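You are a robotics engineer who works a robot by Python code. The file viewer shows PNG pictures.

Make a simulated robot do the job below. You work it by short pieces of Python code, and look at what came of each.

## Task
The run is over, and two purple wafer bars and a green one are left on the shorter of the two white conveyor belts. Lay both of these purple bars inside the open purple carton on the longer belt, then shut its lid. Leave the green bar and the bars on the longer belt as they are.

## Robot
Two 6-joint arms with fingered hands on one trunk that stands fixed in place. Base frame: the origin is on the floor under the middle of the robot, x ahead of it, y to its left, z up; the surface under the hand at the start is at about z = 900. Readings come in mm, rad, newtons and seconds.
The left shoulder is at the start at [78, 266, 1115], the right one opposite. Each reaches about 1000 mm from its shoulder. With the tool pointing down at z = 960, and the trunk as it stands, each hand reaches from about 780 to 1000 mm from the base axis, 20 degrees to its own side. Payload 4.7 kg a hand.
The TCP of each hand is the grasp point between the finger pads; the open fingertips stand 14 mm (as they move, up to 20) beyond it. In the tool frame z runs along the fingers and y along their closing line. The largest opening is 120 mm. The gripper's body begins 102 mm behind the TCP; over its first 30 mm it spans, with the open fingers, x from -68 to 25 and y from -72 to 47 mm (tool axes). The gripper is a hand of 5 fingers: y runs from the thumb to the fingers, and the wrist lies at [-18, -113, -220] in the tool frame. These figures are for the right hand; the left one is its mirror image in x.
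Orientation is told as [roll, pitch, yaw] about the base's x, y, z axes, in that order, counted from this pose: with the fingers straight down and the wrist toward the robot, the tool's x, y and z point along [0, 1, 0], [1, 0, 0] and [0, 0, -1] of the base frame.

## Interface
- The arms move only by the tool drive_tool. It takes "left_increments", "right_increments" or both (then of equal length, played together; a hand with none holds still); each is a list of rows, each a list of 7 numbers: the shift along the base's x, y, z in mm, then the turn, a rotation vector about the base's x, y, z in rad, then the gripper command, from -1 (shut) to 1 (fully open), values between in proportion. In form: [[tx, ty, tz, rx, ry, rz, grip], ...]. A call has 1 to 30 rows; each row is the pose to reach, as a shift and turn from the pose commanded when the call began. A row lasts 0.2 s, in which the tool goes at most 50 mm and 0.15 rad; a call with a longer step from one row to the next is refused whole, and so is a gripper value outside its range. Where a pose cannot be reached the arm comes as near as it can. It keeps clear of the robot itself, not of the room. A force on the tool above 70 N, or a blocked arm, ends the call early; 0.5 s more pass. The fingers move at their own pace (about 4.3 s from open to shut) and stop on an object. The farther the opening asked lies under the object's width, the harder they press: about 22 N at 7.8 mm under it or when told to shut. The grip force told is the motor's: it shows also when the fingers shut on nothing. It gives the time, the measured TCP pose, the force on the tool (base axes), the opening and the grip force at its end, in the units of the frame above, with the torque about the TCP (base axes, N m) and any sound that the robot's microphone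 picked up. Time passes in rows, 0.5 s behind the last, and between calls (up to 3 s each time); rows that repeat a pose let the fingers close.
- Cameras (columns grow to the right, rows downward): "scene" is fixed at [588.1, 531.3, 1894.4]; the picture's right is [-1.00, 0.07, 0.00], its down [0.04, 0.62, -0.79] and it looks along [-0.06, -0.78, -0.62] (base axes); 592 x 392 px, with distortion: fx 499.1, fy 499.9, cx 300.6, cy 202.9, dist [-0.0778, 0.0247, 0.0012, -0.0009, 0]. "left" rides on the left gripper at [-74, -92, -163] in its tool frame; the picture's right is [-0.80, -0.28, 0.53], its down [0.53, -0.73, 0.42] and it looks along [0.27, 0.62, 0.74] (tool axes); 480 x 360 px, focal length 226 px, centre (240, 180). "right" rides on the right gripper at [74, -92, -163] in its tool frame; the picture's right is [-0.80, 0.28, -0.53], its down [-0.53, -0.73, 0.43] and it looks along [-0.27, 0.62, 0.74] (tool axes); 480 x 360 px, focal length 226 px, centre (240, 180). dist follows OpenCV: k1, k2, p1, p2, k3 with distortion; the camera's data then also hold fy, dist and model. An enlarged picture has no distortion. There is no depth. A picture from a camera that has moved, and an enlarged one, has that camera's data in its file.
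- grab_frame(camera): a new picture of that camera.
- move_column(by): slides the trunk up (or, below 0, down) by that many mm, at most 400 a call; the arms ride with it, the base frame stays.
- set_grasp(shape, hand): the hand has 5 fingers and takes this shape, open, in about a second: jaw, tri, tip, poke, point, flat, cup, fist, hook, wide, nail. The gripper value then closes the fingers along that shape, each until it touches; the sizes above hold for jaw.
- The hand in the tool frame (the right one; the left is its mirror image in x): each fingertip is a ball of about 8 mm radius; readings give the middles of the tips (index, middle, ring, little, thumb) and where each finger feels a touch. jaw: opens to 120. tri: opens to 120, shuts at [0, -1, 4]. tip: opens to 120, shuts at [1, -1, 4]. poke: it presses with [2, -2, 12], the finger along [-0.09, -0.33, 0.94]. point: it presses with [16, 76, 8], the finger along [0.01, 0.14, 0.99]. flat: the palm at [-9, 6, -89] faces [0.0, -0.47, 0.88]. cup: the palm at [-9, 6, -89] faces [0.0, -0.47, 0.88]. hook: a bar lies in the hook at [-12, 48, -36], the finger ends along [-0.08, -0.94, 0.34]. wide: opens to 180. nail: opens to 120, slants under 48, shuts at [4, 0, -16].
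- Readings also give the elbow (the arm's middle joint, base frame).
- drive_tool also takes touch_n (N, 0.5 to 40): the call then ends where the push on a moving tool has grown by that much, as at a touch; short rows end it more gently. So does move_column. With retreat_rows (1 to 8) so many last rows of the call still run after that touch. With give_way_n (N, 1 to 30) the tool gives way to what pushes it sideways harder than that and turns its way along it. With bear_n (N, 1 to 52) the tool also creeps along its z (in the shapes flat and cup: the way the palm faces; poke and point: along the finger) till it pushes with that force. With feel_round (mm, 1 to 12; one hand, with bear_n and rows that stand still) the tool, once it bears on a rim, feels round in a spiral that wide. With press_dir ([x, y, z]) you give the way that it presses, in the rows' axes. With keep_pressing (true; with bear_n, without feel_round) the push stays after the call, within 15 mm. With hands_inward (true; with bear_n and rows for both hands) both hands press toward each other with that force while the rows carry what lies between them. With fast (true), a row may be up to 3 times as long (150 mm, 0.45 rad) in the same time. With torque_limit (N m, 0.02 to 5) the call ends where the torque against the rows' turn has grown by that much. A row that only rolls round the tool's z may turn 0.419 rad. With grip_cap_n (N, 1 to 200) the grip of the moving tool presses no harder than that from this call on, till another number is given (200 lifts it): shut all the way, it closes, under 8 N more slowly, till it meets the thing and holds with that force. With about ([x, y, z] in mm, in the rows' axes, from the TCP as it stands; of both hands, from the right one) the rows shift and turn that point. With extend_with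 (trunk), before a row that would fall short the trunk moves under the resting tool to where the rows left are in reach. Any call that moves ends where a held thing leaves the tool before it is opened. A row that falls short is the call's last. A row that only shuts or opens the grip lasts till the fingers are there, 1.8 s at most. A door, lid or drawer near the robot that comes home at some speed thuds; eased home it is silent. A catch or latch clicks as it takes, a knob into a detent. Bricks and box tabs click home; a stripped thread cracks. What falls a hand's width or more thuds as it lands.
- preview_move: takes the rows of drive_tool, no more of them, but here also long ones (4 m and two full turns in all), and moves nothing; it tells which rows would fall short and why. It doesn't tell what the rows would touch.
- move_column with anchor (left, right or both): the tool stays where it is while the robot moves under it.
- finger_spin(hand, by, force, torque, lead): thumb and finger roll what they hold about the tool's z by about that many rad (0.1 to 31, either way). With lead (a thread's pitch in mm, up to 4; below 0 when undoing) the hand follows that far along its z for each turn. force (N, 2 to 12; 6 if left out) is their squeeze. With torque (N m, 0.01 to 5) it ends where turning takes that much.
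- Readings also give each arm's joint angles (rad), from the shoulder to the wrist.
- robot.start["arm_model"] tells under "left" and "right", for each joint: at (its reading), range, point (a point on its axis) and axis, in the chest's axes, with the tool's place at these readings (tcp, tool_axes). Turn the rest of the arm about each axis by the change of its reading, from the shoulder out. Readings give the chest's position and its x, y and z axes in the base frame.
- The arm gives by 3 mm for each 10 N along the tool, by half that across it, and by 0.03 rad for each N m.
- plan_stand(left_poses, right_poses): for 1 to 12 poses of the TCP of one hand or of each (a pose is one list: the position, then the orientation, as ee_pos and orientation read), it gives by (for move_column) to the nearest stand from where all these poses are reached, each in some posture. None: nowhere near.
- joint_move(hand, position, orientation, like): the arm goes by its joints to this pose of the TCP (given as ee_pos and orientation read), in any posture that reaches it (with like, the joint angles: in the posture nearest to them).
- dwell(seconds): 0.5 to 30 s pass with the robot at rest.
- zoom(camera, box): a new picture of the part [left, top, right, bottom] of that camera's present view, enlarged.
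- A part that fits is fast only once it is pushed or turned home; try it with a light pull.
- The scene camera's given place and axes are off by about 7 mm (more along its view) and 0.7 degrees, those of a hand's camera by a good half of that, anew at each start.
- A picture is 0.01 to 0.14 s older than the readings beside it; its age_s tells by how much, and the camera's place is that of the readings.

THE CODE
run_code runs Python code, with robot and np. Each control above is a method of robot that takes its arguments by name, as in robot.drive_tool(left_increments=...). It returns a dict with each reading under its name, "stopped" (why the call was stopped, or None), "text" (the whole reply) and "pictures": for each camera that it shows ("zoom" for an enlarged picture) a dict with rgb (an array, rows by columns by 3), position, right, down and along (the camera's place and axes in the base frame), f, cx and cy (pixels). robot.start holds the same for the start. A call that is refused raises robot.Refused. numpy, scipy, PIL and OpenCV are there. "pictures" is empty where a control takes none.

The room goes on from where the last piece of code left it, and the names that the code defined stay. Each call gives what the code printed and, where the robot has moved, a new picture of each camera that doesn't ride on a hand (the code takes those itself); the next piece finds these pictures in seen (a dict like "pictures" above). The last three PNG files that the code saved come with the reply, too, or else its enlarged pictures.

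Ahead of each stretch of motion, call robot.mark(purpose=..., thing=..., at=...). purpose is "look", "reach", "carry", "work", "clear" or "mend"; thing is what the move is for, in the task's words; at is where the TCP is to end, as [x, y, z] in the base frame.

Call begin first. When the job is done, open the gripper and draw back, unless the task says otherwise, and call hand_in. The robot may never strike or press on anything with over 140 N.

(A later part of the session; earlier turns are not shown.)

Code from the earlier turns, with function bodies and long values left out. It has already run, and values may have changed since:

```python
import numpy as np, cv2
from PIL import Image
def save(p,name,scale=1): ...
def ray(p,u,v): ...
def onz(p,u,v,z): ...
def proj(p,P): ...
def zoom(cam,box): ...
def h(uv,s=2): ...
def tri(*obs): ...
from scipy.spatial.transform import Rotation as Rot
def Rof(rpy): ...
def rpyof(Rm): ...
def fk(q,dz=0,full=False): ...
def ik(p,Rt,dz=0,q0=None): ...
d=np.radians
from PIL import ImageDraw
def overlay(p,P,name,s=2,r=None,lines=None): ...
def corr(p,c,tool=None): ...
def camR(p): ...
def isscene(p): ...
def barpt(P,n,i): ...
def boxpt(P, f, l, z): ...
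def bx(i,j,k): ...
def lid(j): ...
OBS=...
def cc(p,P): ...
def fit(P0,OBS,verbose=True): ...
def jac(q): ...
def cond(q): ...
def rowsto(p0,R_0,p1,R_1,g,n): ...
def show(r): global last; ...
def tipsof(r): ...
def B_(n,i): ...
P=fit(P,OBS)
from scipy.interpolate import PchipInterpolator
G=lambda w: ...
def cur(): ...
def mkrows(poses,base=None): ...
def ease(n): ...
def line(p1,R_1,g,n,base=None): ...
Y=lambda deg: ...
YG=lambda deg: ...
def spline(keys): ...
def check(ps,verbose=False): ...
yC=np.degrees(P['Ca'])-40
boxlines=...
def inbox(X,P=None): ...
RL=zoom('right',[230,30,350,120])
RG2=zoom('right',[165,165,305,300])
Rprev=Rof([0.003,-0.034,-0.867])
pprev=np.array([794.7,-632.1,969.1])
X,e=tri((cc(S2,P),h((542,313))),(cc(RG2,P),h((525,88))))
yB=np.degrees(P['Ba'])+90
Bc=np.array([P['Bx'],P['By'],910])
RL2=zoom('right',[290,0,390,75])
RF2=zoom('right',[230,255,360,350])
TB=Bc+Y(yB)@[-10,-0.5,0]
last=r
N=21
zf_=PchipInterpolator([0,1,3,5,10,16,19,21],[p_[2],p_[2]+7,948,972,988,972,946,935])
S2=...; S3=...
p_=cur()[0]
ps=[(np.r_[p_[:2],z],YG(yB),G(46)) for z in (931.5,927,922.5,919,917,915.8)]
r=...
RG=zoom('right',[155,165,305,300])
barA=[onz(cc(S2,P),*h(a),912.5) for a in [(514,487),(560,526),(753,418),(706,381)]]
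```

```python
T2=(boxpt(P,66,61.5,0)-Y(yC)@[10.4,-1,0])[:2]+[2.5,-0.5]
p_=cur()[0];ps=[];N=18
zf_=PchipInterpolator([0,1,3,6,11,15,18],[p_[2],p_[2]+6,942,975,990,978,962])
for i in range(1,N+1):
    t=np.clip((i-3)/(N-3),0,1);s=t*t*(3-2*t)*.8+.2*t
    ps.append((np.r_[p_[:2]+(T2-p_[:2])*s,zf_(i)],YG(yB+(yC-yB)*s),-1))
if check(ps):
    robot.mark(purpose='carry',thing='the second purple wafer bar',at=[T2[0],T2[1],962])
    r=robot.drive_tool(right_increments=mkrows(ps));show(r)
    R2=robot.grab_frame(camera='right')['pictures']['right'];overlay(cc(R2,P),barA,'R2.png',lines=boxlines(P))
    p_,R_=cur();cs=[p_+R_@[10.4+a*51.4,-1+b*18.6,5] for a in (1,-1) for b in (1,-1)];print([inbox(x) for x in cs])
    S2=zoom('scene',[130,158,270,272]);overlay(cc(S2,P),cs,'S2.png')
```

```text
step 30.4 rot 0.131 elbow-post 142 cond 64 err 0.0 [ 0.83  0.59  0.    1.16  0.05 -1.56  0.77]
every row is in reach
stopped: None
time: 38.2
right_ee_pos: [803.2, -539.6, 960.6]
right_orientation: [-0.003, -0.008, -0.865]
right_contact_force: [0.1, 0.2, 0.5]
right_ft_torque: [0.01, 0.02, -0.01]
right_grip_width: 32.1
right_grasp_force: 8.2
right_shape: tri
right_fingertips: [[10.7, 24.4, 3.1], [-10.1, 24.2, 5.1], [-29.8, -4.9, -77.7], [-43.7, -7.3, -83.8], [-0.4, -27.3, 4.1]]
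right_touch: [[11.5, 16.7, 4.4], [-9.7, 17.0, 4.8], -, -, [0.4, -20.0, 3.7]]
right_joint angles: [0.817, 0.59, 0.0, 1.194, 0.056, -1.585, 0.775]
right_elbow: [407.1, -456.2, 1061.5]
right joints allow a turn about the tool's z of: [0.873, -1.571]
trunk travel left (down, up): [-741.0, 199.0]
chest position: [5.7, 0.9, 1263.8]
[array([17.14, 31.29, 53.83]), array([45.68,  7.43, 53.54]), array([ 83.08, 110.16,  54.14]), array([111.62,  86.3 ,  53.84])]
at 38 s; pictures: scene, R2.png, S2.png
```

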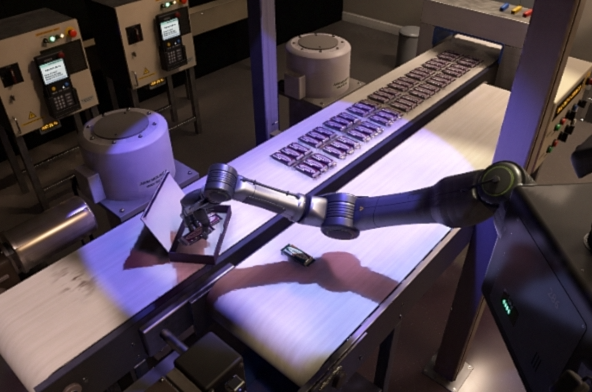

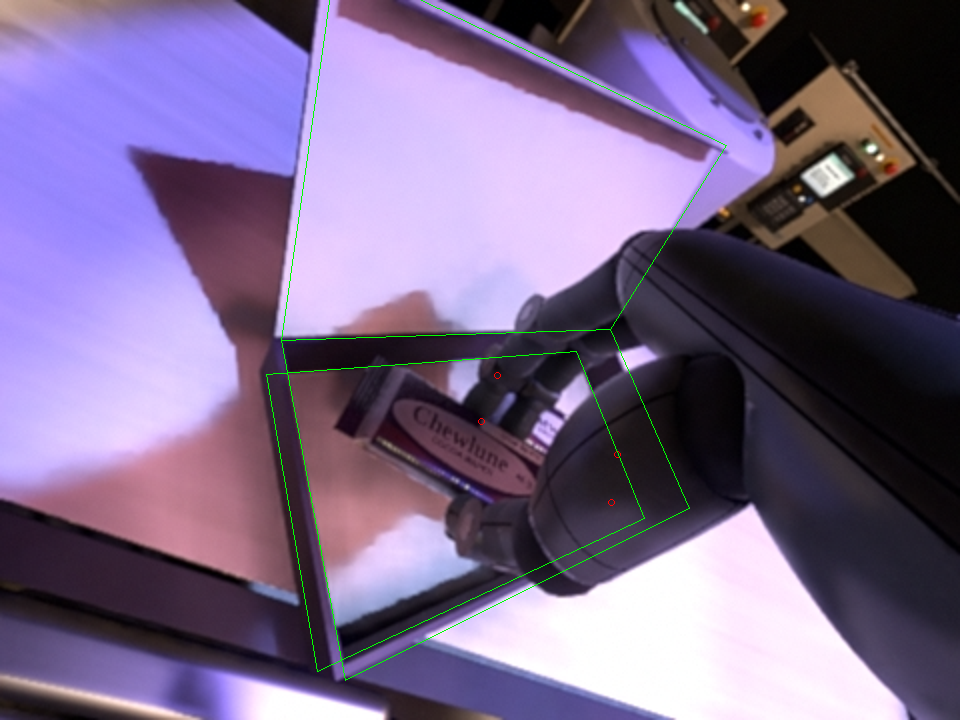

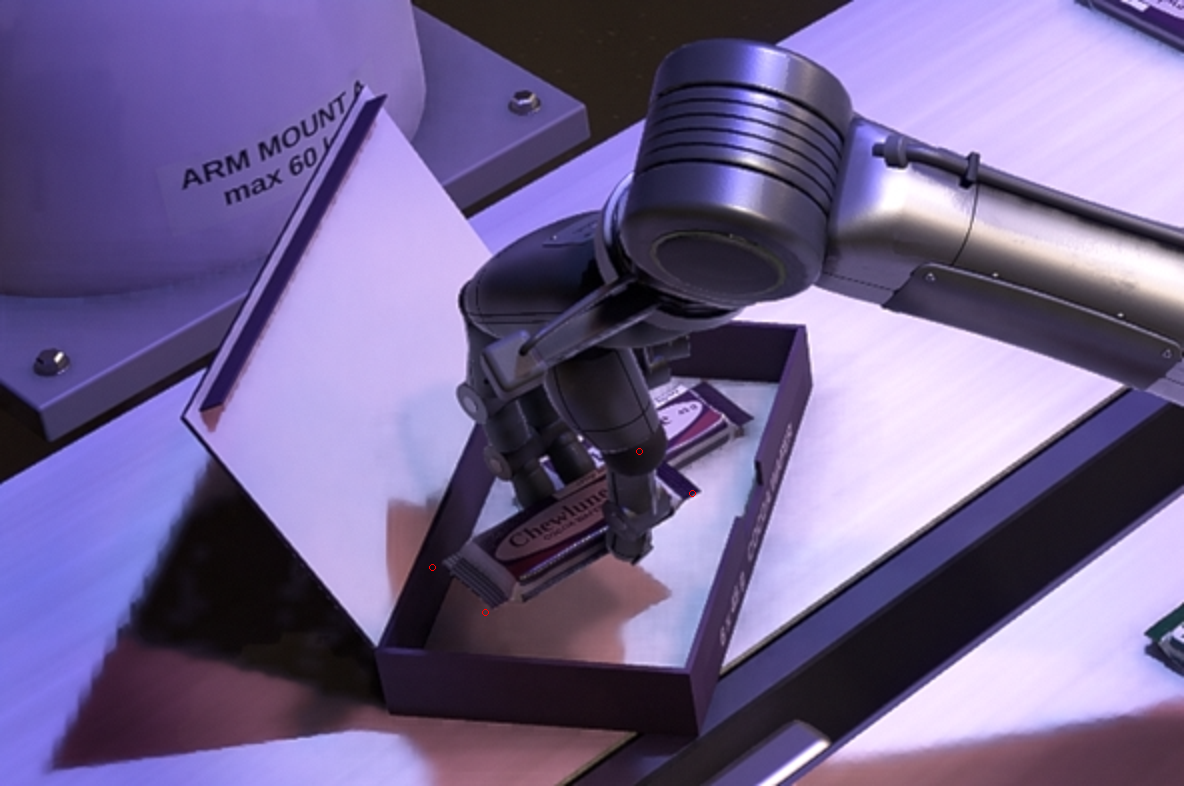

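```python
R2k=R2
robot.mark(purpose='carry',thing='the second purple wafer bar',at=[803,-540,917.5])
T2=cur()[0][:2]+[0,-0.5]
ps=[(np.r_[T2,z],YG(yC),-1) for z in (956,951,946,941,936,931,926.5,923,920,918.5,917.2,916.2,915.2,914.2,913.2)]
r=robot.drive_tool(right_increments=mkrows(ps),touch_n=2);show(r);print(tipsof(r))
R2=robot.grab_frame(camera='right')['pictures']['right'];overlay(cc(R2,P),[],'R2.png',lines=boxlines(P))
S2=zoom('scene',[130,158,270,272]);save(S2,'S2.png',2)
SM=zoom('scene',[20,90,260,300]);save(SM,'SM.png',2)
```

```text
stopped: stopped in row 15 (right hand): the force on the tool changed by as much as was asked; the commanded pose now lies on the row's line, as far along as the tool got
time: 41.9
right_ee_pos: [805.8, -542.5, 917.6]
right_orientation: [-0.001, -0.009, -0.864]
right_contact_force: [-0.3, -0.4, 1.3]
right_ft_torque: [0.02, 0.01, 0.02]
right_grip_width: 32.3
right_grasp_force: 8.5
right_shape: tri
right_fingertips: [[10.7, 24.4, 3.1], [-10.1, 24.2, 5.1], [-29.8, -4.9, -77.7], [-43.7, -7.3, -83.8], [-0.4, -27.3, 4.1]]
right_touch: [[11.1, 17.3, 4.1], [-11.1, 17.1, 4.9], -, -, [1.1, -20.7, 5.6]]
right_joint angles: [0.782, 0.564, 0.0, 1.141, 0.037, -1.497, 0.789]
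right_elbow: [397.7, -451.9, 1044.3]
right joints allow a turn about the tool's z of: [0.873, -1.571]
trunk travel left (down, up): [-741.0, 199.0]
chest position: [5.5, 1.0, 1263.8]
stopped in row 15 (right hand): the force on the tool changed by as much as was asked; the commanded pose now lies on the row's line, as far along as the tool got
[[ 829.8  -554.13  914.71]
 [ 813.86 -567.5   912.73]
 [ 779.56 -557.54  995.28]
 [ 767.4  -564.7  1001.37]
 [ 787.79 -522.03  913.25]]
at 42 s; pictures: scene, R2.png, S2.png, SM.png
```

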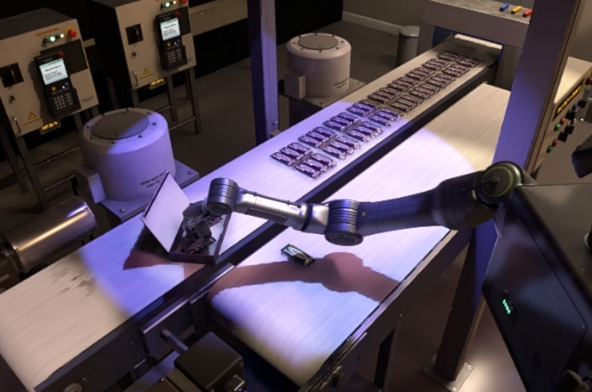

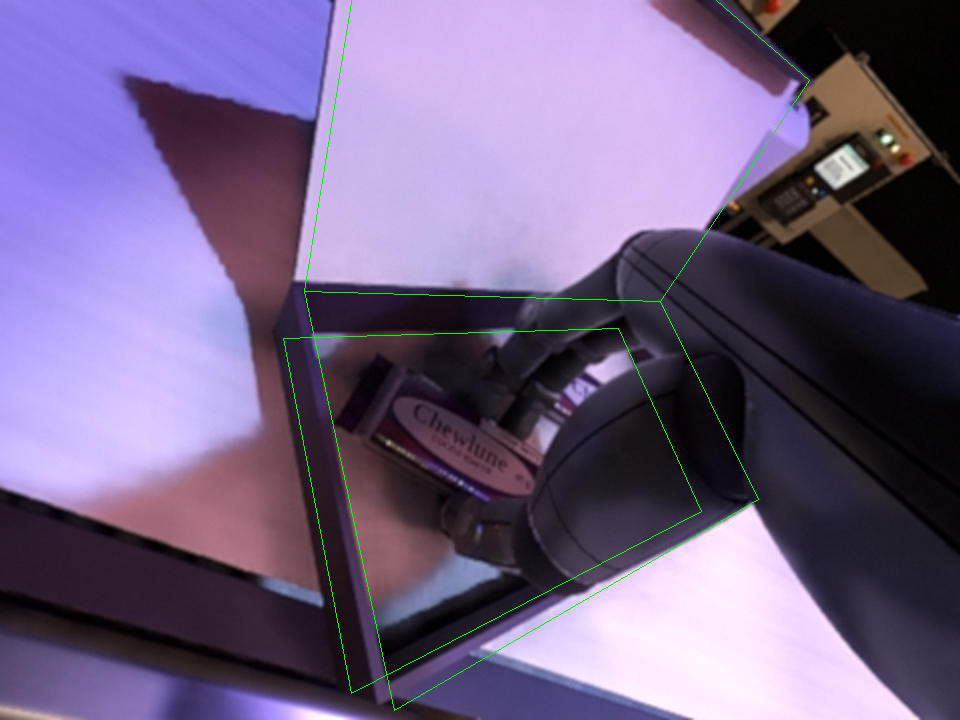

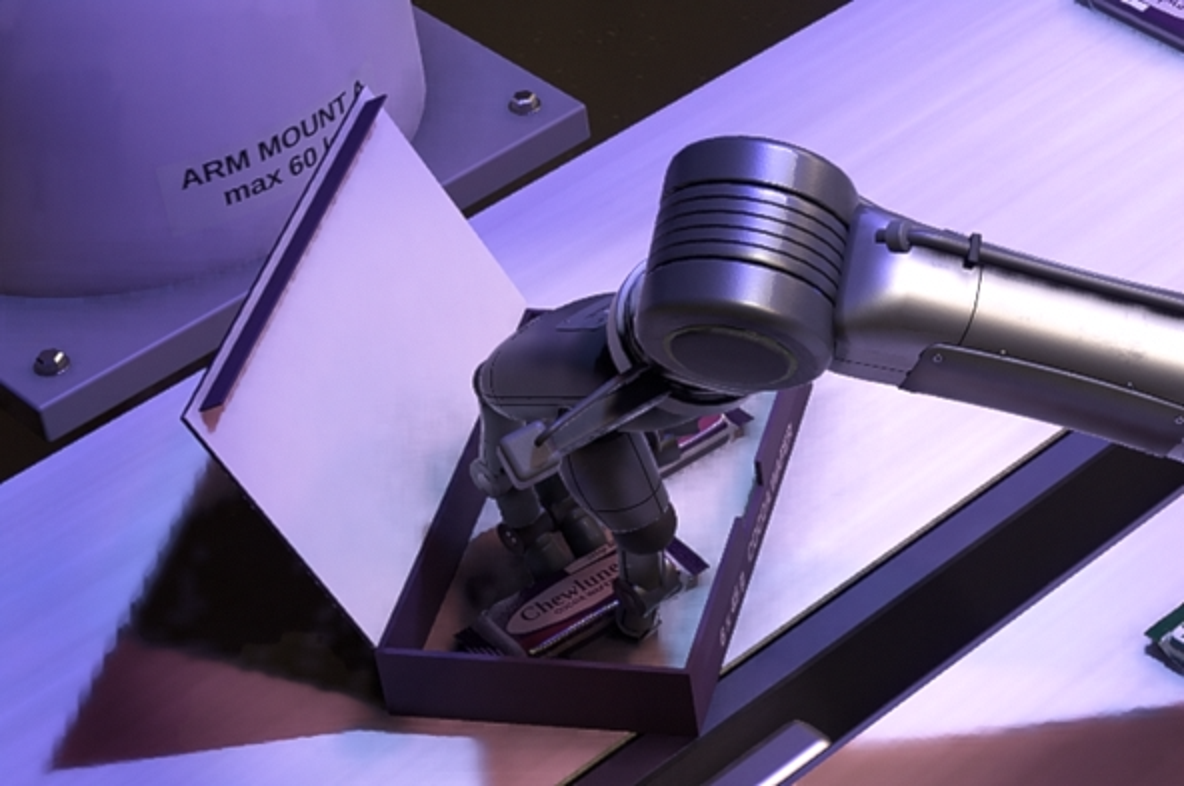

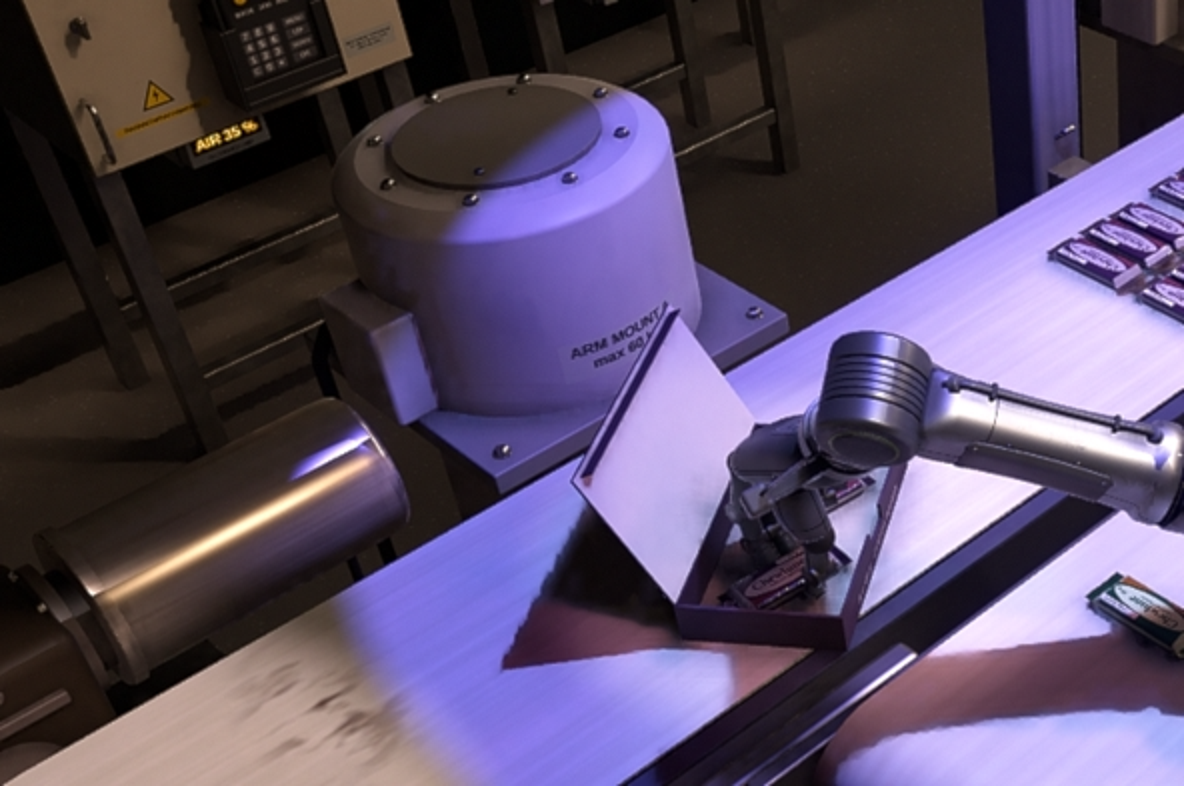

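```python
Pold=dict(P)
for p_,uv,fn,sg in [(R2k,(276,338),bx(0,0,1),1.5),(R2k,(338,680),bx(1,0,1),1.5),(R2k,(724,142),lid(1),1.5),(RL,(617,249),lid(1),5),(RF2,(786,209),bx(1,1,1),5),(R2,(295,281),bx(0,0,1),1.5),(R2,(381,703),bx(1,0,1),1.5)]: OBS.append((p_,h(uv),fn,sg))
P=fit(P,OBS)
pS=np.array([479.8,-526.1,936.2]);RS=Rof([0,-0.035,0.545])
for n,uv,x in [('iDIP',(600,402),20),('iPIP',(590,322),21),('iMCP',(612,110),13),('mPIP',(480,291),0),('tIP',(858,230),11),('tMCP',(872,95),3),('tip',(785,303),0)]:
    o,dd=ray(cc(S3,P),*h(uv));o=RS.T@(o-pS);dd=RS.T@dd;print(n,o+dd*(x-o[0])/dd[0])
def YT(yaw,tilt): return Y(yaw)@Rot.from_rotvec([-d(tilt),0,0]).as_matrix()
yL=np.degrees(P['Ca']);print(YT(yL,25)[:,2])
for l in (60,85,112):
  for tilt in (10,15,20,25,30):
    Rt=YT(yL,tilt);pt=boxpt(P,-75,l,P['Ch']+100)-Rt@[0,31,4.5]
    q,e=ik(pt,Rt,150,last['right_joint angles']);print(l,tilt,pt,q,round(e,1),round(cond(q)))
```

```text
s0 -4.767±3.032; s1 5.439±2.362; s2 4.049±2.385; s3 0.000±0.002; s4 -0.001±0.002; s5 0.007±0.002; h0 -1.786±0.608; h1 -0.054±0.597; h2 2.364±0.623; h3 -0.002±0.001; h4 -0.008±0.001; h5 -0.004±0.002; Ax 364.666±0.290; Ay -384.937±0.303; Aa -0.456±0.003; Bx 474.292±0.312; By -516.546±0.307; Ba -1.022±0.003; Gx 526.015±0.343; Gy -477.915±0.312; Ga -0.782±0.003; zf 909.619±0.622; bl 103.128±0.220; bw 37.442±0.170; Cx 886.155±0.689; Cy -482.685±0.705; Ca -0.163±0.002; Cz 901.499±0.971; Ch 36.349±0.660; Cw 129.253±0.575; Cl 224.915±0.903; La 1.999±0.006; Ll 130.789±0.586
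[ 0.19 -1.63 -0.78 -0.76  1.37 -0.91 -0.24  0.16  0.14 -0.01  0.35  1.
 -0.51  0.65 -0.01 -0.26  0.22 -0.68  0.14 -0.35  0.17 -0.4   0.62 -0.43
 -0.38  0.32 -0.29  0.02 -0.06  0.8   0.1   0.23 -0.37  0.23  0.09 -0.53
  0.11  0.93 -0.15  0.53 -0.    0.03  0.19  0.06 -0.62  1.06 -0.25  0.65
 -0.9   0.66 -0.24  0.53 -0.42 -0.9  -0.52 -0.7   0.68  0.28  0.62 -0.29
 -0.08  0.57  0.1  -0.55  0.17 -0.02 -0.41  0.65 -0.71 -0.13 -0.09 -0.57
  0.43  0.1   0.27 -0.48  0.03  0.25  0.61  0.82 -0.16 -0.98 -1.09 -0.54
 -0.1  -0.6  -1.26 -0.75  1.12 -0.89  0.57  0.1   0.13  0.01 -0.62  0.17
 -0.08 -0.14  0.18  0.51 -0.33  0.44 -0.09 -0.59  0.15 -0.7  -0.12  0.49
 -0.56 -0.81 -0.39 -1.17 -0.24 -0.17 -0.81  0.32  0.45  1.06  0.51  1.29
  1.07  0.42 -0.95  1.09  0.81  0.02 -0.16  0.82 -0.6  -0.02  0.79 -0.37
 -1.54 -0.84]
iDIP [ 20.    38.   -12.49]
iPIP [ 21.    42.71 -40.14]
iMCP [ 13.    33.04 -93.3 ]
mPIP [  0.    59.17 -42.22]
tIP [ 11.   -44.49 -21.  ]
tMCP [  3.   -52.36 -53.83]
tip [  0.   -32.42   4.35]
[ 0.42 -0.07 -0.91]
60 10 [ 919.5 -549.  1036.9] [ 1.1   0.67  0.    0.64  0.52 -1.02 -0.08] 0.0 -50
60 15 [ 919.7  -549.03 1034.17] [ 1.01  0.67  0.    0.78  0.53 -0.98 -0.02] 0.0 -64
60 20 [ 920.13 -549.1  1031.47] [ 0.94  0.67  0.    0.88  0.52 -0.91  0.02] 0.0 -69
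60 25 [ 920.79 -549.21 1028.83] [ 0.87  0.67  0.    0.96  0.51 -0.83  0.05] 0.0 -68
60 30 [ 921.68 -549.36 1026.25] [ 0.82  0.67  0.    1.01  0.49 -0.74  0.08] 0.0 -64
85 10 [ 915.43 -573.66 1036.9 ] [ 1.12  0.7   0.    0.56  0.57 -0.99 -0.14] 0.0 -42
85 15 [ 915.63 -573.7  1034.17] [ 1.02  0.7   0.    0.73  0.58 -0.95 -0.08] 0.0 -58
85 20 [ 916.06 -573.77 1031.47] [ 0.94  0.71  0.    0.83  0.58 -0.89 -0.04] 0.0 -64
85 25 [ 916.72 -573.88 1028.83] [ 0.88  0.7   0.    0.91  0.57 -0.8  -0.  ] 0.0 -64
85 30 [ 917.61 -574.02 1026.25] [ 0.82  0.7   0.    0.97  0.56 -0.71  0.03] 0.0 -59
112 10 [ 911.03 -600.3  1036.9 ] [ 1.16  0.73  0.    0.44  0.62 -0.94 -0.23] 0.0 -29
112 15 [ 911.23 -600.34 1034.17] [ 1.04  0.73  0.    0.65  0.63 -0.92 -0.15] 0.0 -50
112 20 [ 911.67 -600.41 1031.47] [ 0.95  0.74  0.    0.77  0.64 -0.85 -0.11] 0.0 -58
112 25 [ 912.33 -600.52 1028.83] [ 0.89  0.74  0.    0.85  0.64 -0.77 -0.07] 0.0 -58
112 30 [ 913.22 -600.66 1026.25] [ 0.83  0.73  0.    0.91  0.64 -0.68 -0.05] 0.0 -54
at 42 s; pictures: none, as the robot has not moved
```

```python
BALL=np.array([0,31,4.5])
def chain(pts_):
    out=[]
    for a,b in zip(pts_[:-1],pts_[1:]):
        for t in np.linspace(0,1,8): out.append(np.array(a)*(1-t)+np.array(b)*t)
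    return np.array(out)
FING=np.r_[chain([(10,30.5,4.5,8),(10,38,-12.5,9),(11,43,-40,10),(13,33,-93,12)]),chain([(-10,32,4,8),(-10,47,-12,9),(-10,59,-42,10),(-10,35,-93,12)])]
THUMB=chain([(0,-32,4.3,9),(0,-44,-21,10.5),(3,-52,-54,14),(3,-50,-100,16)])
def sect(C,p_,R_): return np.array([np.r_[inbox(p_+R_@c[:3])[[0,2]]-[0,P['Ch']],c[3]] for c in C])
def lidpts(th):
    e=np.array([np.cos(d(th)),np.sin(d(th))]);n=np.array([-e[1],e[0]])
    return np.array([e*r_+n*k for r_ in np.linspace(0,131,66) for k in (0,2.5)]+[e*r_-n*k for r_ in (123,125.5) for k in np.linspace(0,12,7)])
def gap(S_,th):
    Lp=lidpts(th);return (np.linalg.norm(S_[:,None,:2]-Lp[None],axis=2)-S_[:,2:3]).min()
LM=P['Cl']/2
def pose_b(f,z,tilt,l=LM,yaw=None):
    Rt=YT(yL if yaw is None else yaw,tilt);return boxpt(P,f,l,P['Ch']+z)-Rt@BALL,Rt
def draw(items,name):
    W=400;n=len(items);im=Image.new('RGB',(W*3,330*((n+2)//3)),'white');D=ImageDraw.Draw(im)
    for k,(p_,R_,th) in enumerate(items):
        ox=(k%3)*W+130;oy=(k//3)*330+270;T_=lambda f,z:(ox+f*1.1,oy-z*1.1)
        D.line([T_(0,0),T_(0,-36),T_(129,-36),T_(129,0)],fill='purple',width=2);D.line([T_(-100,-37),T_(220,-37)],fill='gray')
        for q in lidpts(th): D.point(T_(*q),fill='purple')
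        for C,col in ((FING,'black'),(THUMB,'blue')):
            for f,z,r_ in sect(C,p_,R_): D.ellipse([*T_(f-r_,z+r_),*T_(f+r_,z-r_)],outline=col)
    im.save(name)
p_,R_=cur();b0=inbox(p_+R_@BALL)-[0,0,P['Ch']];print(b0)
K=np.array([[0,b0[0],b0[1],b0[2],0.6,yC],[1,b0[0],b0[1],b0[2]+7,0.6,yC],[3,b0[0],b0[1],b0[2]+34,0.6,yC],[6,55,75,70,4,yC+7],[9,15,92,122,11,yC+22],[12,-42,108,145,19,yL-4],[14,-70,LM,141,22,yL],[16,-77,LM,122,22,yL],[18,-75,LM,106,22,yL]])
fK=PchipInterpolator(K[:,0],K[:,1:]);app=[]
for i in range(1,19):
    f,l,z,t,yw=fK(i);pp,RR=pose_b(f,z,t,l,yw);app.append((pp,RR,G(45)));print(i,pp,round(gap(sect(FING,pp,RR),114.5),1),round(gap(sect(THUMB,pp,RR),114.5),1))
draw([(app[i][0],app[i][1],114.5) for i in (2,5,8,11,13,17)],'plan.png');check(app)
```

```text
[ 45.82  92.11 -24.47]
1 [ 805.86 -542.44  924.55] 24.5 86.6
2 [ 805.86 -542.44  936.29] 27.0 85.1
3 [ 805.86 -542.44  951.55] 32.5 85.3
4 [ 803.75 -538.04  969.89] 42.1 91.7
5 [ 799.62 -530.12  990.61] 55.4 104.4
6 [ 796.71 -526.56 1010.17] 66.4 116.1
7 [ 801.45 -532.54 1028.52] 66.1 119.1
8 [ 814.13 -544.37 1045.7 ] 55.6 113.4
9 [ 828.67 -556.49 1058.35] 43.2 103.8
10 [ 844.54 -567.93 1067.53] 30.4 87.6
11 [ 862.97 -579.69 1074.68] 19.6 67.6
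12 [ 880.07 -588.97 1077.01] 17.7 49.1
13 [ 895.87 -596.07 1074.78] 16.8 31.6
14 [ 906.9  -600.08 1071.41] 18.1 19.6
15 [ 911.73 -600.88 1063.25] 15.0 15.8
16 [ 913.8  -601.22 1052.41] 12.3 15.0
17 [ 913.56 -601.18 1044.05] 11.6 11.8
18 [ 911.83 -600.9  1036.41] 9.7 10.2
step 24.4 rot 0.104 elbow-post 486 cond 59 err 0.0 [ 0.93  0.74  0.    0.81  0.64 -0.83 -0.09]
every row is in reach
at 42 s; pictures: scene, plan.png
```

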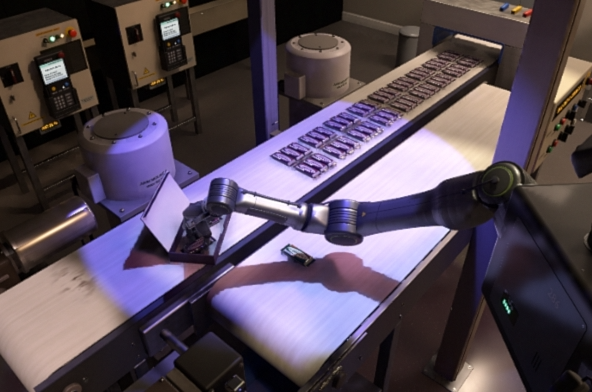

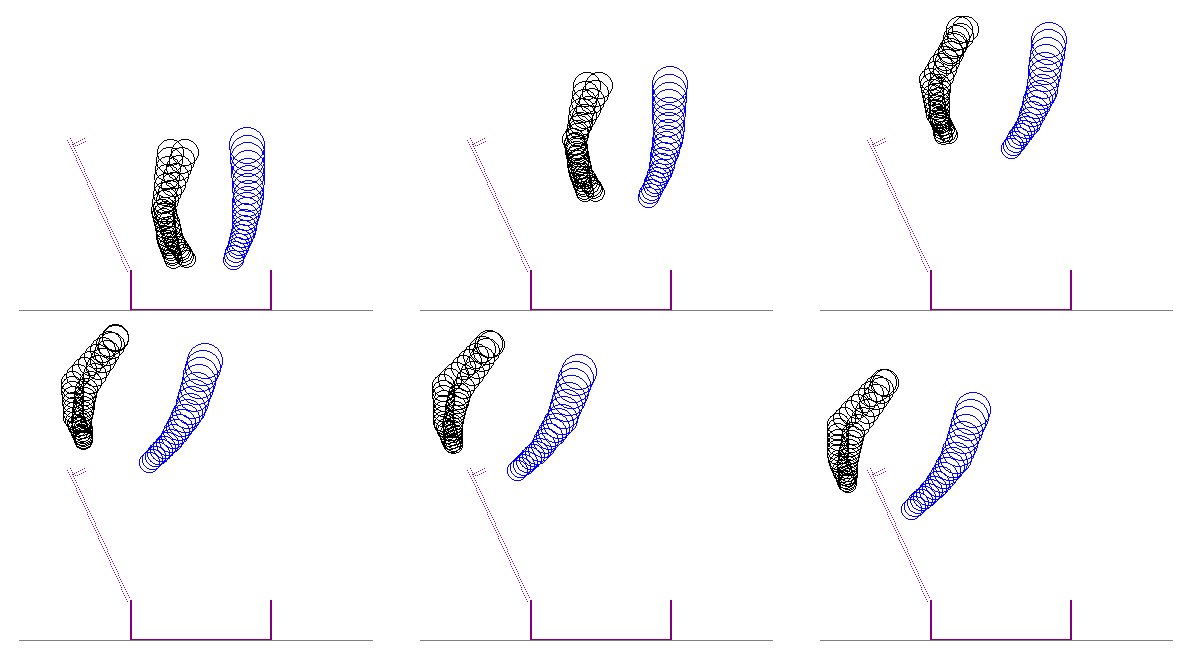

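```python
p_=cur()[0]
robot.mark(purpose='clear',thing='the second purple wafer bar',at=[float(x) for x in p_])
r=robot.drive_tool(right_increments=[[0,0,0.5,0,0,0,G(45)]]);print(r['stopped'],r['right_grip_width'],r['right_contact_force'],r.get('right_touch'));last=r
if r['right_grip_width']>41:
    robot.mark(purpose='reach',thing="the purple carton's lid",at=[float(x) for x in app[-1][0]])
    r=robot.drive_tool(right_increments=mkrows(app));show(r);print([inbox(x) for x in tipsof(r)])
R2=robot.grab_frame(camera='right')['pictures']['right'];overlay(cc(R2,P),[],'R2.png',lines=boxlines(P))
S2=zoom('scene',[120,140,260,272]);overlay(cc(S2,P),[],'S2.png',lines=boxlines(P))
```

```text
None 47.3 [0.9, 0.1, 0.1] None
stopped: None
time: 47.6
right_ee_pos: [910.9, -603.4, 1036.6]
right_orientation: [0.006, -0.385, -0.169]
right_contact_force: [-0.5, 0.0, 0.1]
right_ft_torque: [0.0, -0.02, -0.03]
right_grip_width: 46.3
right_grasp_force: 0.1
right_shape: tri
right_fingertips: [[11.4, 30.9, 5.1], [-10.2, 31.5, 4.2], [-30.1, -8.7, -66.3], [-43.4, -10.4, -73.2], [0.6, -31.5, 3.2]]
right_joint angles: [0.906, 0.752, 0.0, 0.866, 0.637, -0.855, -0.052]
right_elbow: [411.1, -504.3, 1123.6]
right joints allow a turn about the tool's z of: [1.396, -0.524]
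trunk travel left (down, up): [-741.0, 199.0]
chest position: [5.8, 0.5, 1263.9]
[array([-74.65, 103.82, 142.04]), array([-74.8 , 125.42, 142.98]), array([-11.  , 145.39, 193.11]), array([ -6.79, 158.71, 198.79]), array([-16.07, 114.3 , 120.31])]
at 48 s; pictures: scene, R2.png, S2.png
```

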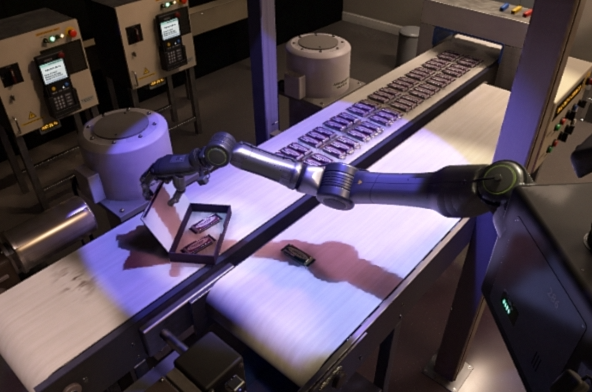

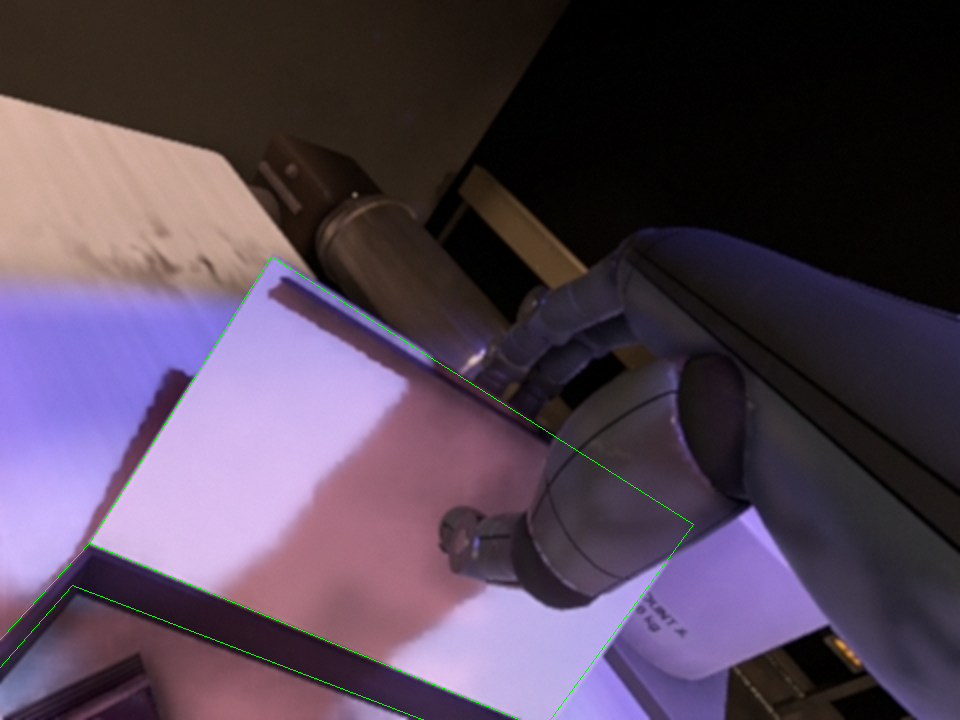

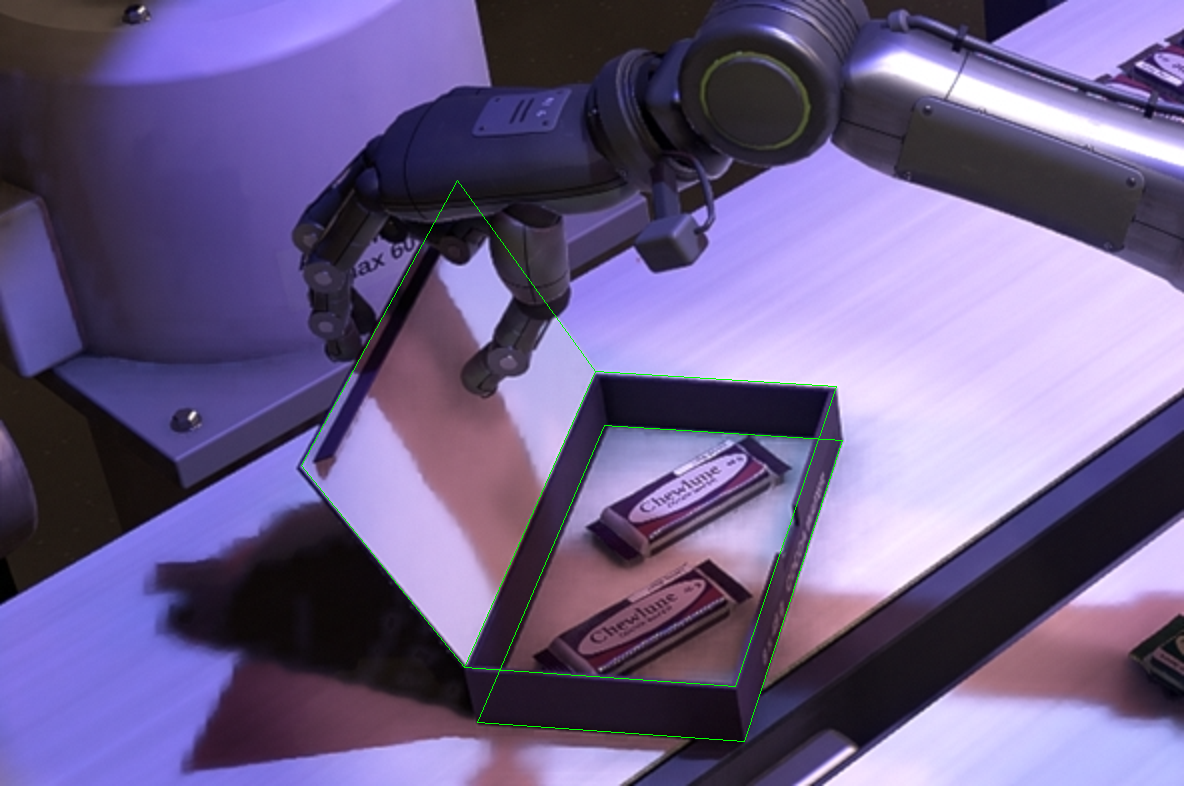

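```python
def onlid(th,r_,tilt,n=11):
    return pose_b(r_*np.cos(d(th))-n*np.sin(d(th)),r_*np.sin(d(th))+n*np.cos(d(th)),tilt)
arc=[];it=[]
for t in ease(14):
    th=119+(60-119)*t;rb=np.interp(th,[60,95,119],[114,120,128]);tl=np.interp(th,[60,119],[34,22])
    pp,RR=onlid(th,rb,tl);arc.append((pp,RR,G(45)));it.append((pp,RR,min(th,114.5)))
    print(round(th),pp,round(gap(sect(FING,pp,RR),min(th,114.5)),1),round(gap(sect(THUMB,pp,RR),min(th,114.5)),1))
if check(arc):
    robot.mark(purpose='work',thing="the purple carton's lid",at=[float(x) for x in arc[-1][0]])
    r=robot.drive_tool(right_increments=mkrows(arc));show(r);print([inbox(x) for x in tipsof(r)])
P['La']=d(60)
R2=robot.grab_frame(camera='right')['pictures']['right'];overlay(cc(R2,P),[],'R2.png',lines=boxlines(P))
S2=zoom('scene',[120,140,260,272]);overlay(cc(S2,P),[],'S2.png',lines=boxlines(P))
```

```text
116 [ 903.52 -599.53 1039.06] 1.2 18.8
113 [ 896.87 -598.43 1041.35] -2.9 23.6
109 [ 888.82 -597.1  1043.53] -2.9 26.1
105 [ 879.64 -595.59 1045.27] -2.9 28.7
100 [ 869.65 -593.94 1046.3 ] -2.6 31.2
95 [ 859.18 -592.21 1046.45] -2.2 33.7
90 [ 848.59 -590.47 1046.42] -1.4 36.0
84 [ 838.09 -588.73 1045.39] -0.6 36.8
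79 [ 828.01 -587.07 1043.44] 0.0 36.0
74 [ 818.68 -585.53 1040.76] 0.0 35.3
70 [ 810.34 -584.16 1037.6 ] 0.0 34.6
66 [ 803.22 -582.98 1034.27] 0.0 33.9
63 [ 797.45 -582.03 1031.11] 0.0 33.4
60 [ 793.17 -581.32 1028.47] 0.1 33.0
step 10.7 rot 0.019 elbow-post 344 cond 64 err 0.0 [ 0.46  0.86  0.    1.53  0.51 -0.79  0.36]
every row is in reach
stopped: None
time: 50.8
right_ee_pos: [792.8, -578.9, 1030.0]
right_orientation: [0.001, -0.592, -0.165]
right_contact_force: [0.1, 0.5, 0.1]
right_ft_torque: [-0.01, 0.0, 0.03]
right_grip_width: 46.3
right_grasp_force: 0.0
right_shape: tri
right_fingertips: [[11.4, 30.9, 5.1], [-10.2, 31.5, 4.2], [-30.1, -8.7, -66.3], [-43.4, -10.4, -73.2], [0.6, -31.5, 3.2]]
right_joint angles: [0.452, 0.862, 0.0, 1.557, 0.496, -0.806, 0.379]
right_elbow: [267.3, -571.9, 1037.4]
right joints allow a turn about the tool's z of: [2.967, -2.793]
trunk travel left (down, up): [-741.0, 199.0]
chest position: [2.3, -1.4, 1264.6]
[array([ 47.95,  98.76, 141.52]), array([ 47.98, 120.36, 142.58]), array([120.7 , 140.22, 178.64]), array([125.97, 153.52, 183.4 ]), array([100.8 , 109.49, 108.27])]
at 51 s; pictures: scene, R2.png, S2.png
```

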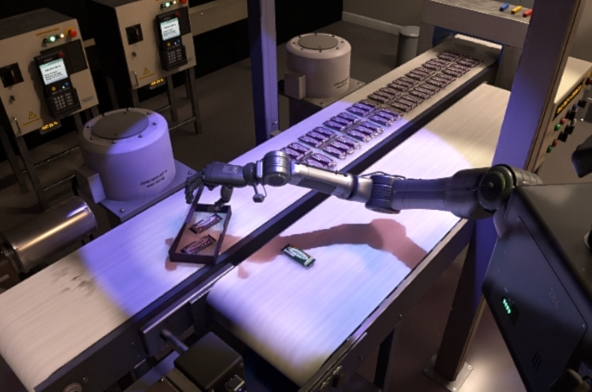

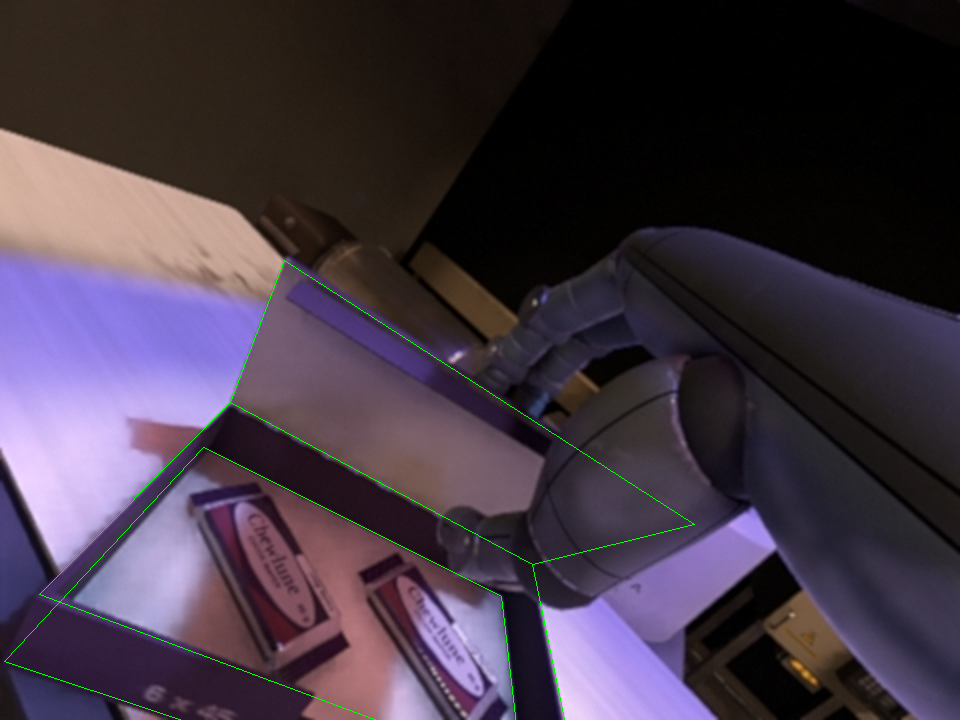

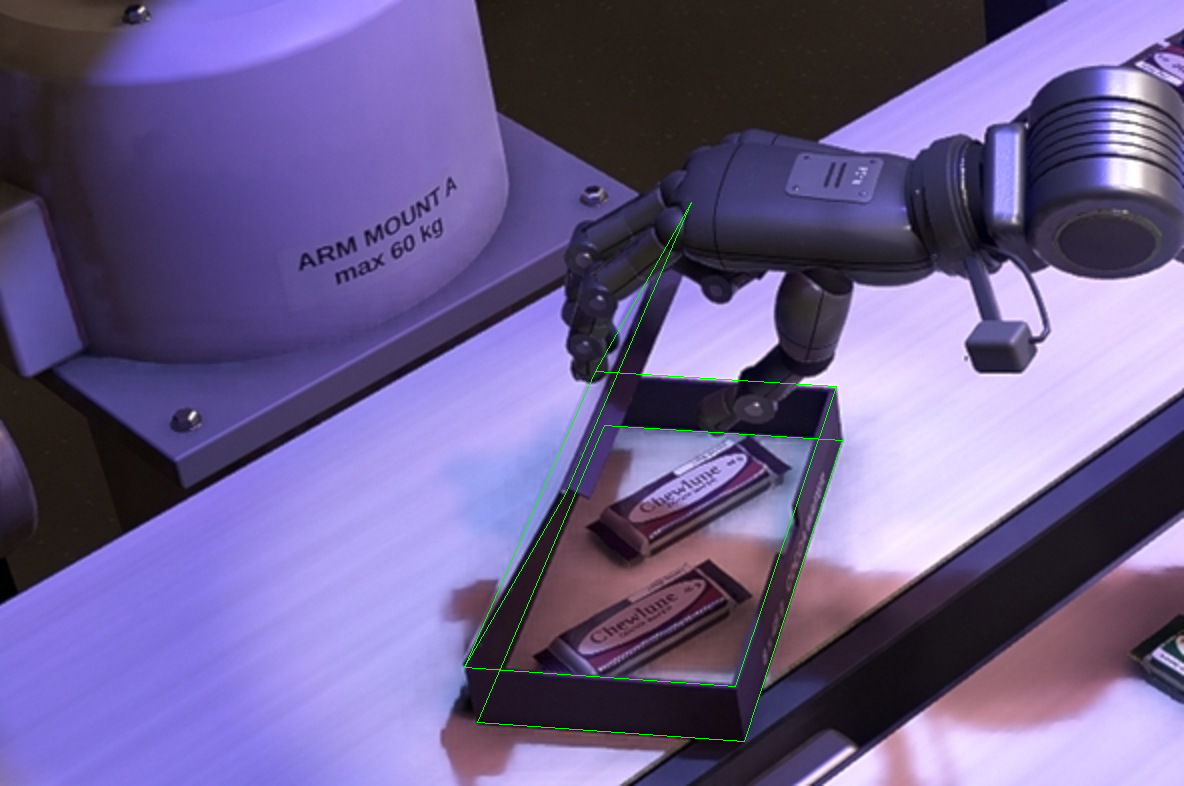

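```python
arc=[]
for t in ease(13):
    th=60+(7-60)*t;rb=np.interp(th,[7,60],[117,114]);tl=np.interp(th,[7,60],[10,34])
    pp,RR=onlid(th,rb,tl);arc.append((pp,RR,G(45)));TS=sect(THUMB,pp,RR)
    print(round(th),pp,round(gap(sect(FING,pp,RR),th),1),round(gap(TS,th),1),TS[0])
if check(arc):
    robot.mark(purpose='work',thing="the purple carton's lid",at=[float(x) for x in arc[-1][0]])
    r=robot.drive_tool(right_increments=mkrows(arc));show(r);print([inbox(x) for x in tipsof(r)])
P['La']=d(7)
R2=robot.grab_frame(camera='right')['pictures']['right'];save(R2,'R2.png',2)
S2=zoom('scene',[145,195,255,272]);save(S2,'S2.png',2)
```

```text
58 [ 788.42 -580.54 1026.99] 0.0 32.0 [105.04  68.16   9.  ]
54 [ 782.31 -579.53 1024.74] 0.0 31.0 [111.78  66.55   9.  ]
50 [ 775.23 -578.36 1021.61] 0.0 30.0 [119.58  64.21   9.  ]
46 [ 767.6  -577.11 1017.52] 0.0 29.1 [127.97  61.04   9.  ]
41 [ 759.84 -575.83 1012.49] 0.1 28.7 [136.52  57.02   9.  ]
36 [ 752.34 -574.59 1006.57] 0.1 29.2 [144.8   52.19   9.  ]
31 [ 745.42 -573.45  999.94] 0.2 30.4 [152.46  46.68   9.  ]
26 [ 739.33 -572.44  992.84] 0.2 32.3 [159.22  40.72   9.  ]
21 [ 734.23 -571.6   985.57] 0.2 34.5 [164.91  34.56   9.  ]
17 [ 730.19 -570.94  978.5 ] 0.2 35.9 [169.45  28.53   9.  ]
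13 [ 727.16 -570.44  971.98] 0.3 36.5 [172.88  22.95   9.  ]
9 [ 725.05 -570.09  966.39] 0.3 37.2 [175.3   18.15   9.  ]
7 [ 723.7  -569.87  962.07] 0.4 37.9 [176.86  14.43   9.  ]
step 9.7 rot 0.040 elbow-post 331 cond 74 err 0.0 [ 0.46  0.88  0.    1.55  0.67 -1.21  0.29]
every row is in reach
stopped: None
time: 53.8
right_ee_pos: [723.7, -571.8, 961.1]
right_orientation: [-0.006, -0.177, -0.161]
right_contact_force: [0.3, 0.7, 0.8]
right_ft_torque: [0.03, 0.0, 0.0]
right_grip_width: 46.3
right_grasp_force: 0.1
right_shape: tri
right_fingertips: [[11.4, 30.9, 5.1], [-10.2, 31.5, 4.2], [-30.1, -8.7, -66.3], [-43.4, -10.4, -73.2], [0.6, -31.5, 3.2]]
right_joint angles: [0.45, 0.883, 0.0, 1.573, 0.672, -1.21, 0.293]
right_elbow: [261.4, -582.9, 1044.7]
right joints allow a turn about the tool's z of: [1.571, -1.745]
trunk travel left (down, up): [-741.0, 199.0]
chest position: [2.5, -1.4, 1264.6]
heard: click
[array([114.49, 102.92,  59.95]), array([114.02, 124.51,  61.07]), array([165.98, 144.12, 123.51]), array([168.85, 157.38, 130.08]), array([176.23, 113.86,  50.9 ])]
at 54 s; pictures: scene, R2.png, S2.png
```

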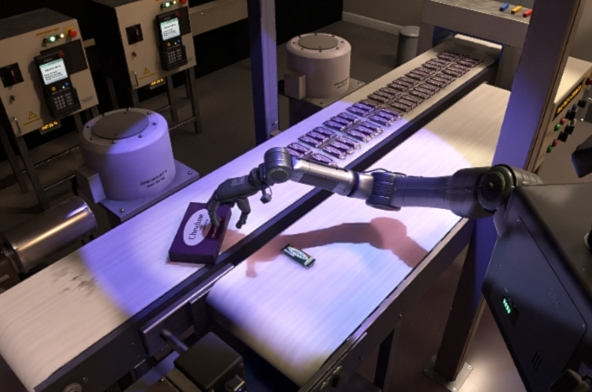

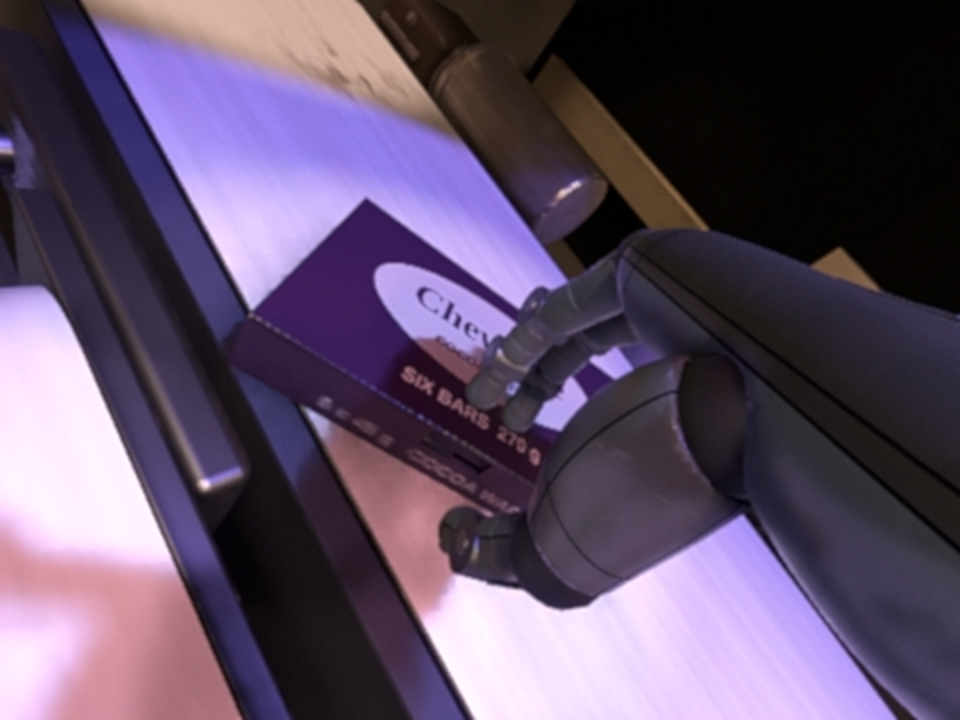

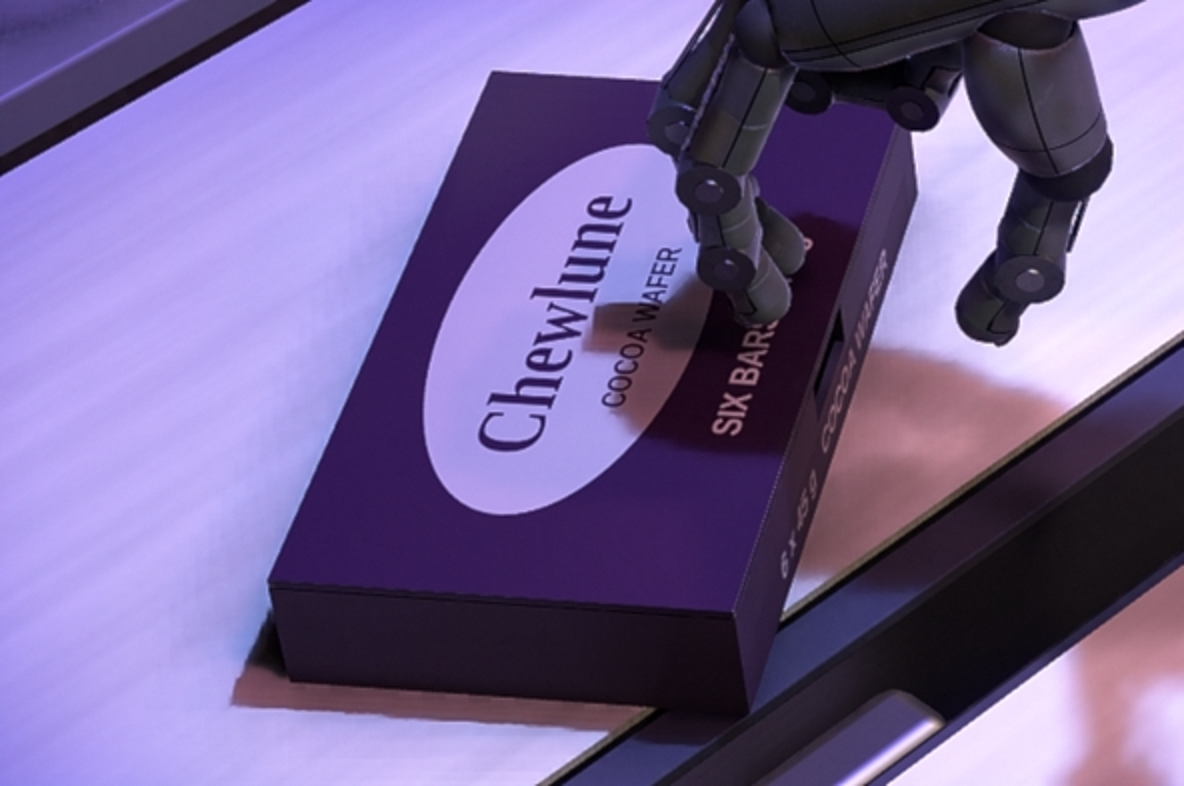

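```python
p_,R_=cur();ps=[]
for i,t in enumerate(ease(12)):
    pp=p_+np.array([-85*t**1.5,45*t**1.5,125*t]);ps.append((pp,YT(yL,10),1))
if check(ps):
    robot.mark(purpose='clear',thing='the shut purple carton',at=[float(x) for x in ps[-1][0]])
    r=robot.drive_tool(right_increments=mkrows(ps));show(r)
P['La']=0
S2=zoom('scene',[145,195,255,272]);overlay(cc(S2,P),[bx(i,j,1)(P) for i in (0,1) for j in (0,1)],'S2.png')
S3=zoom('scene',[256,218,355,283]);overlay(cc(S3,P),[barpt(P,'G',i) for i in range(4)],'S3.png')
SF=robot.grab_frame(camera='scene')['pictures']['scene'];save(SF,'SF.png',2)
```

```text
step 17.1 rot 0.007 elbow-post 296 cond 80 err 0.0 [ 0.43  1.14  0.    1.95  0.85 -1.43  0.6 ]
every row is in reach
stopped: None
time: 56.8
right_ee_pos: [637.7, -525.9, 1086.8]
right_orientation: [0.001, -0.175, -0.16]
right_contact_force: [0.7, 0.2, 0.4]
right_ft_torque: [0.0, 0.0, -0.01]
right_grip_width: 114.2
right_grasp_force: 0.0
right_shape: tri
right_fingertips: [[9.6, 67.0, 4.8], [-9.9, 68.1, 5.0], [-30.1, -8.7, -66.3], [-43.4, -10.4, -73.2], [0.2, -69.2, 2.1]]
right_joint angles: [0.426, 1.147, 0.0, 1.969, 0.86, -1.435, 0.614]
right_elbow: [225.0, -645.6, 1130.5]
right joints allow a turn about the tool's z of: [0.698, -1.745]
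trunk travel left (down, up): [-741.0, 199.0]
chest position: [2.1, -1.4, 1264.5]
at 59 s; pictures: scene, S2.png, S3.png, SF.png
```

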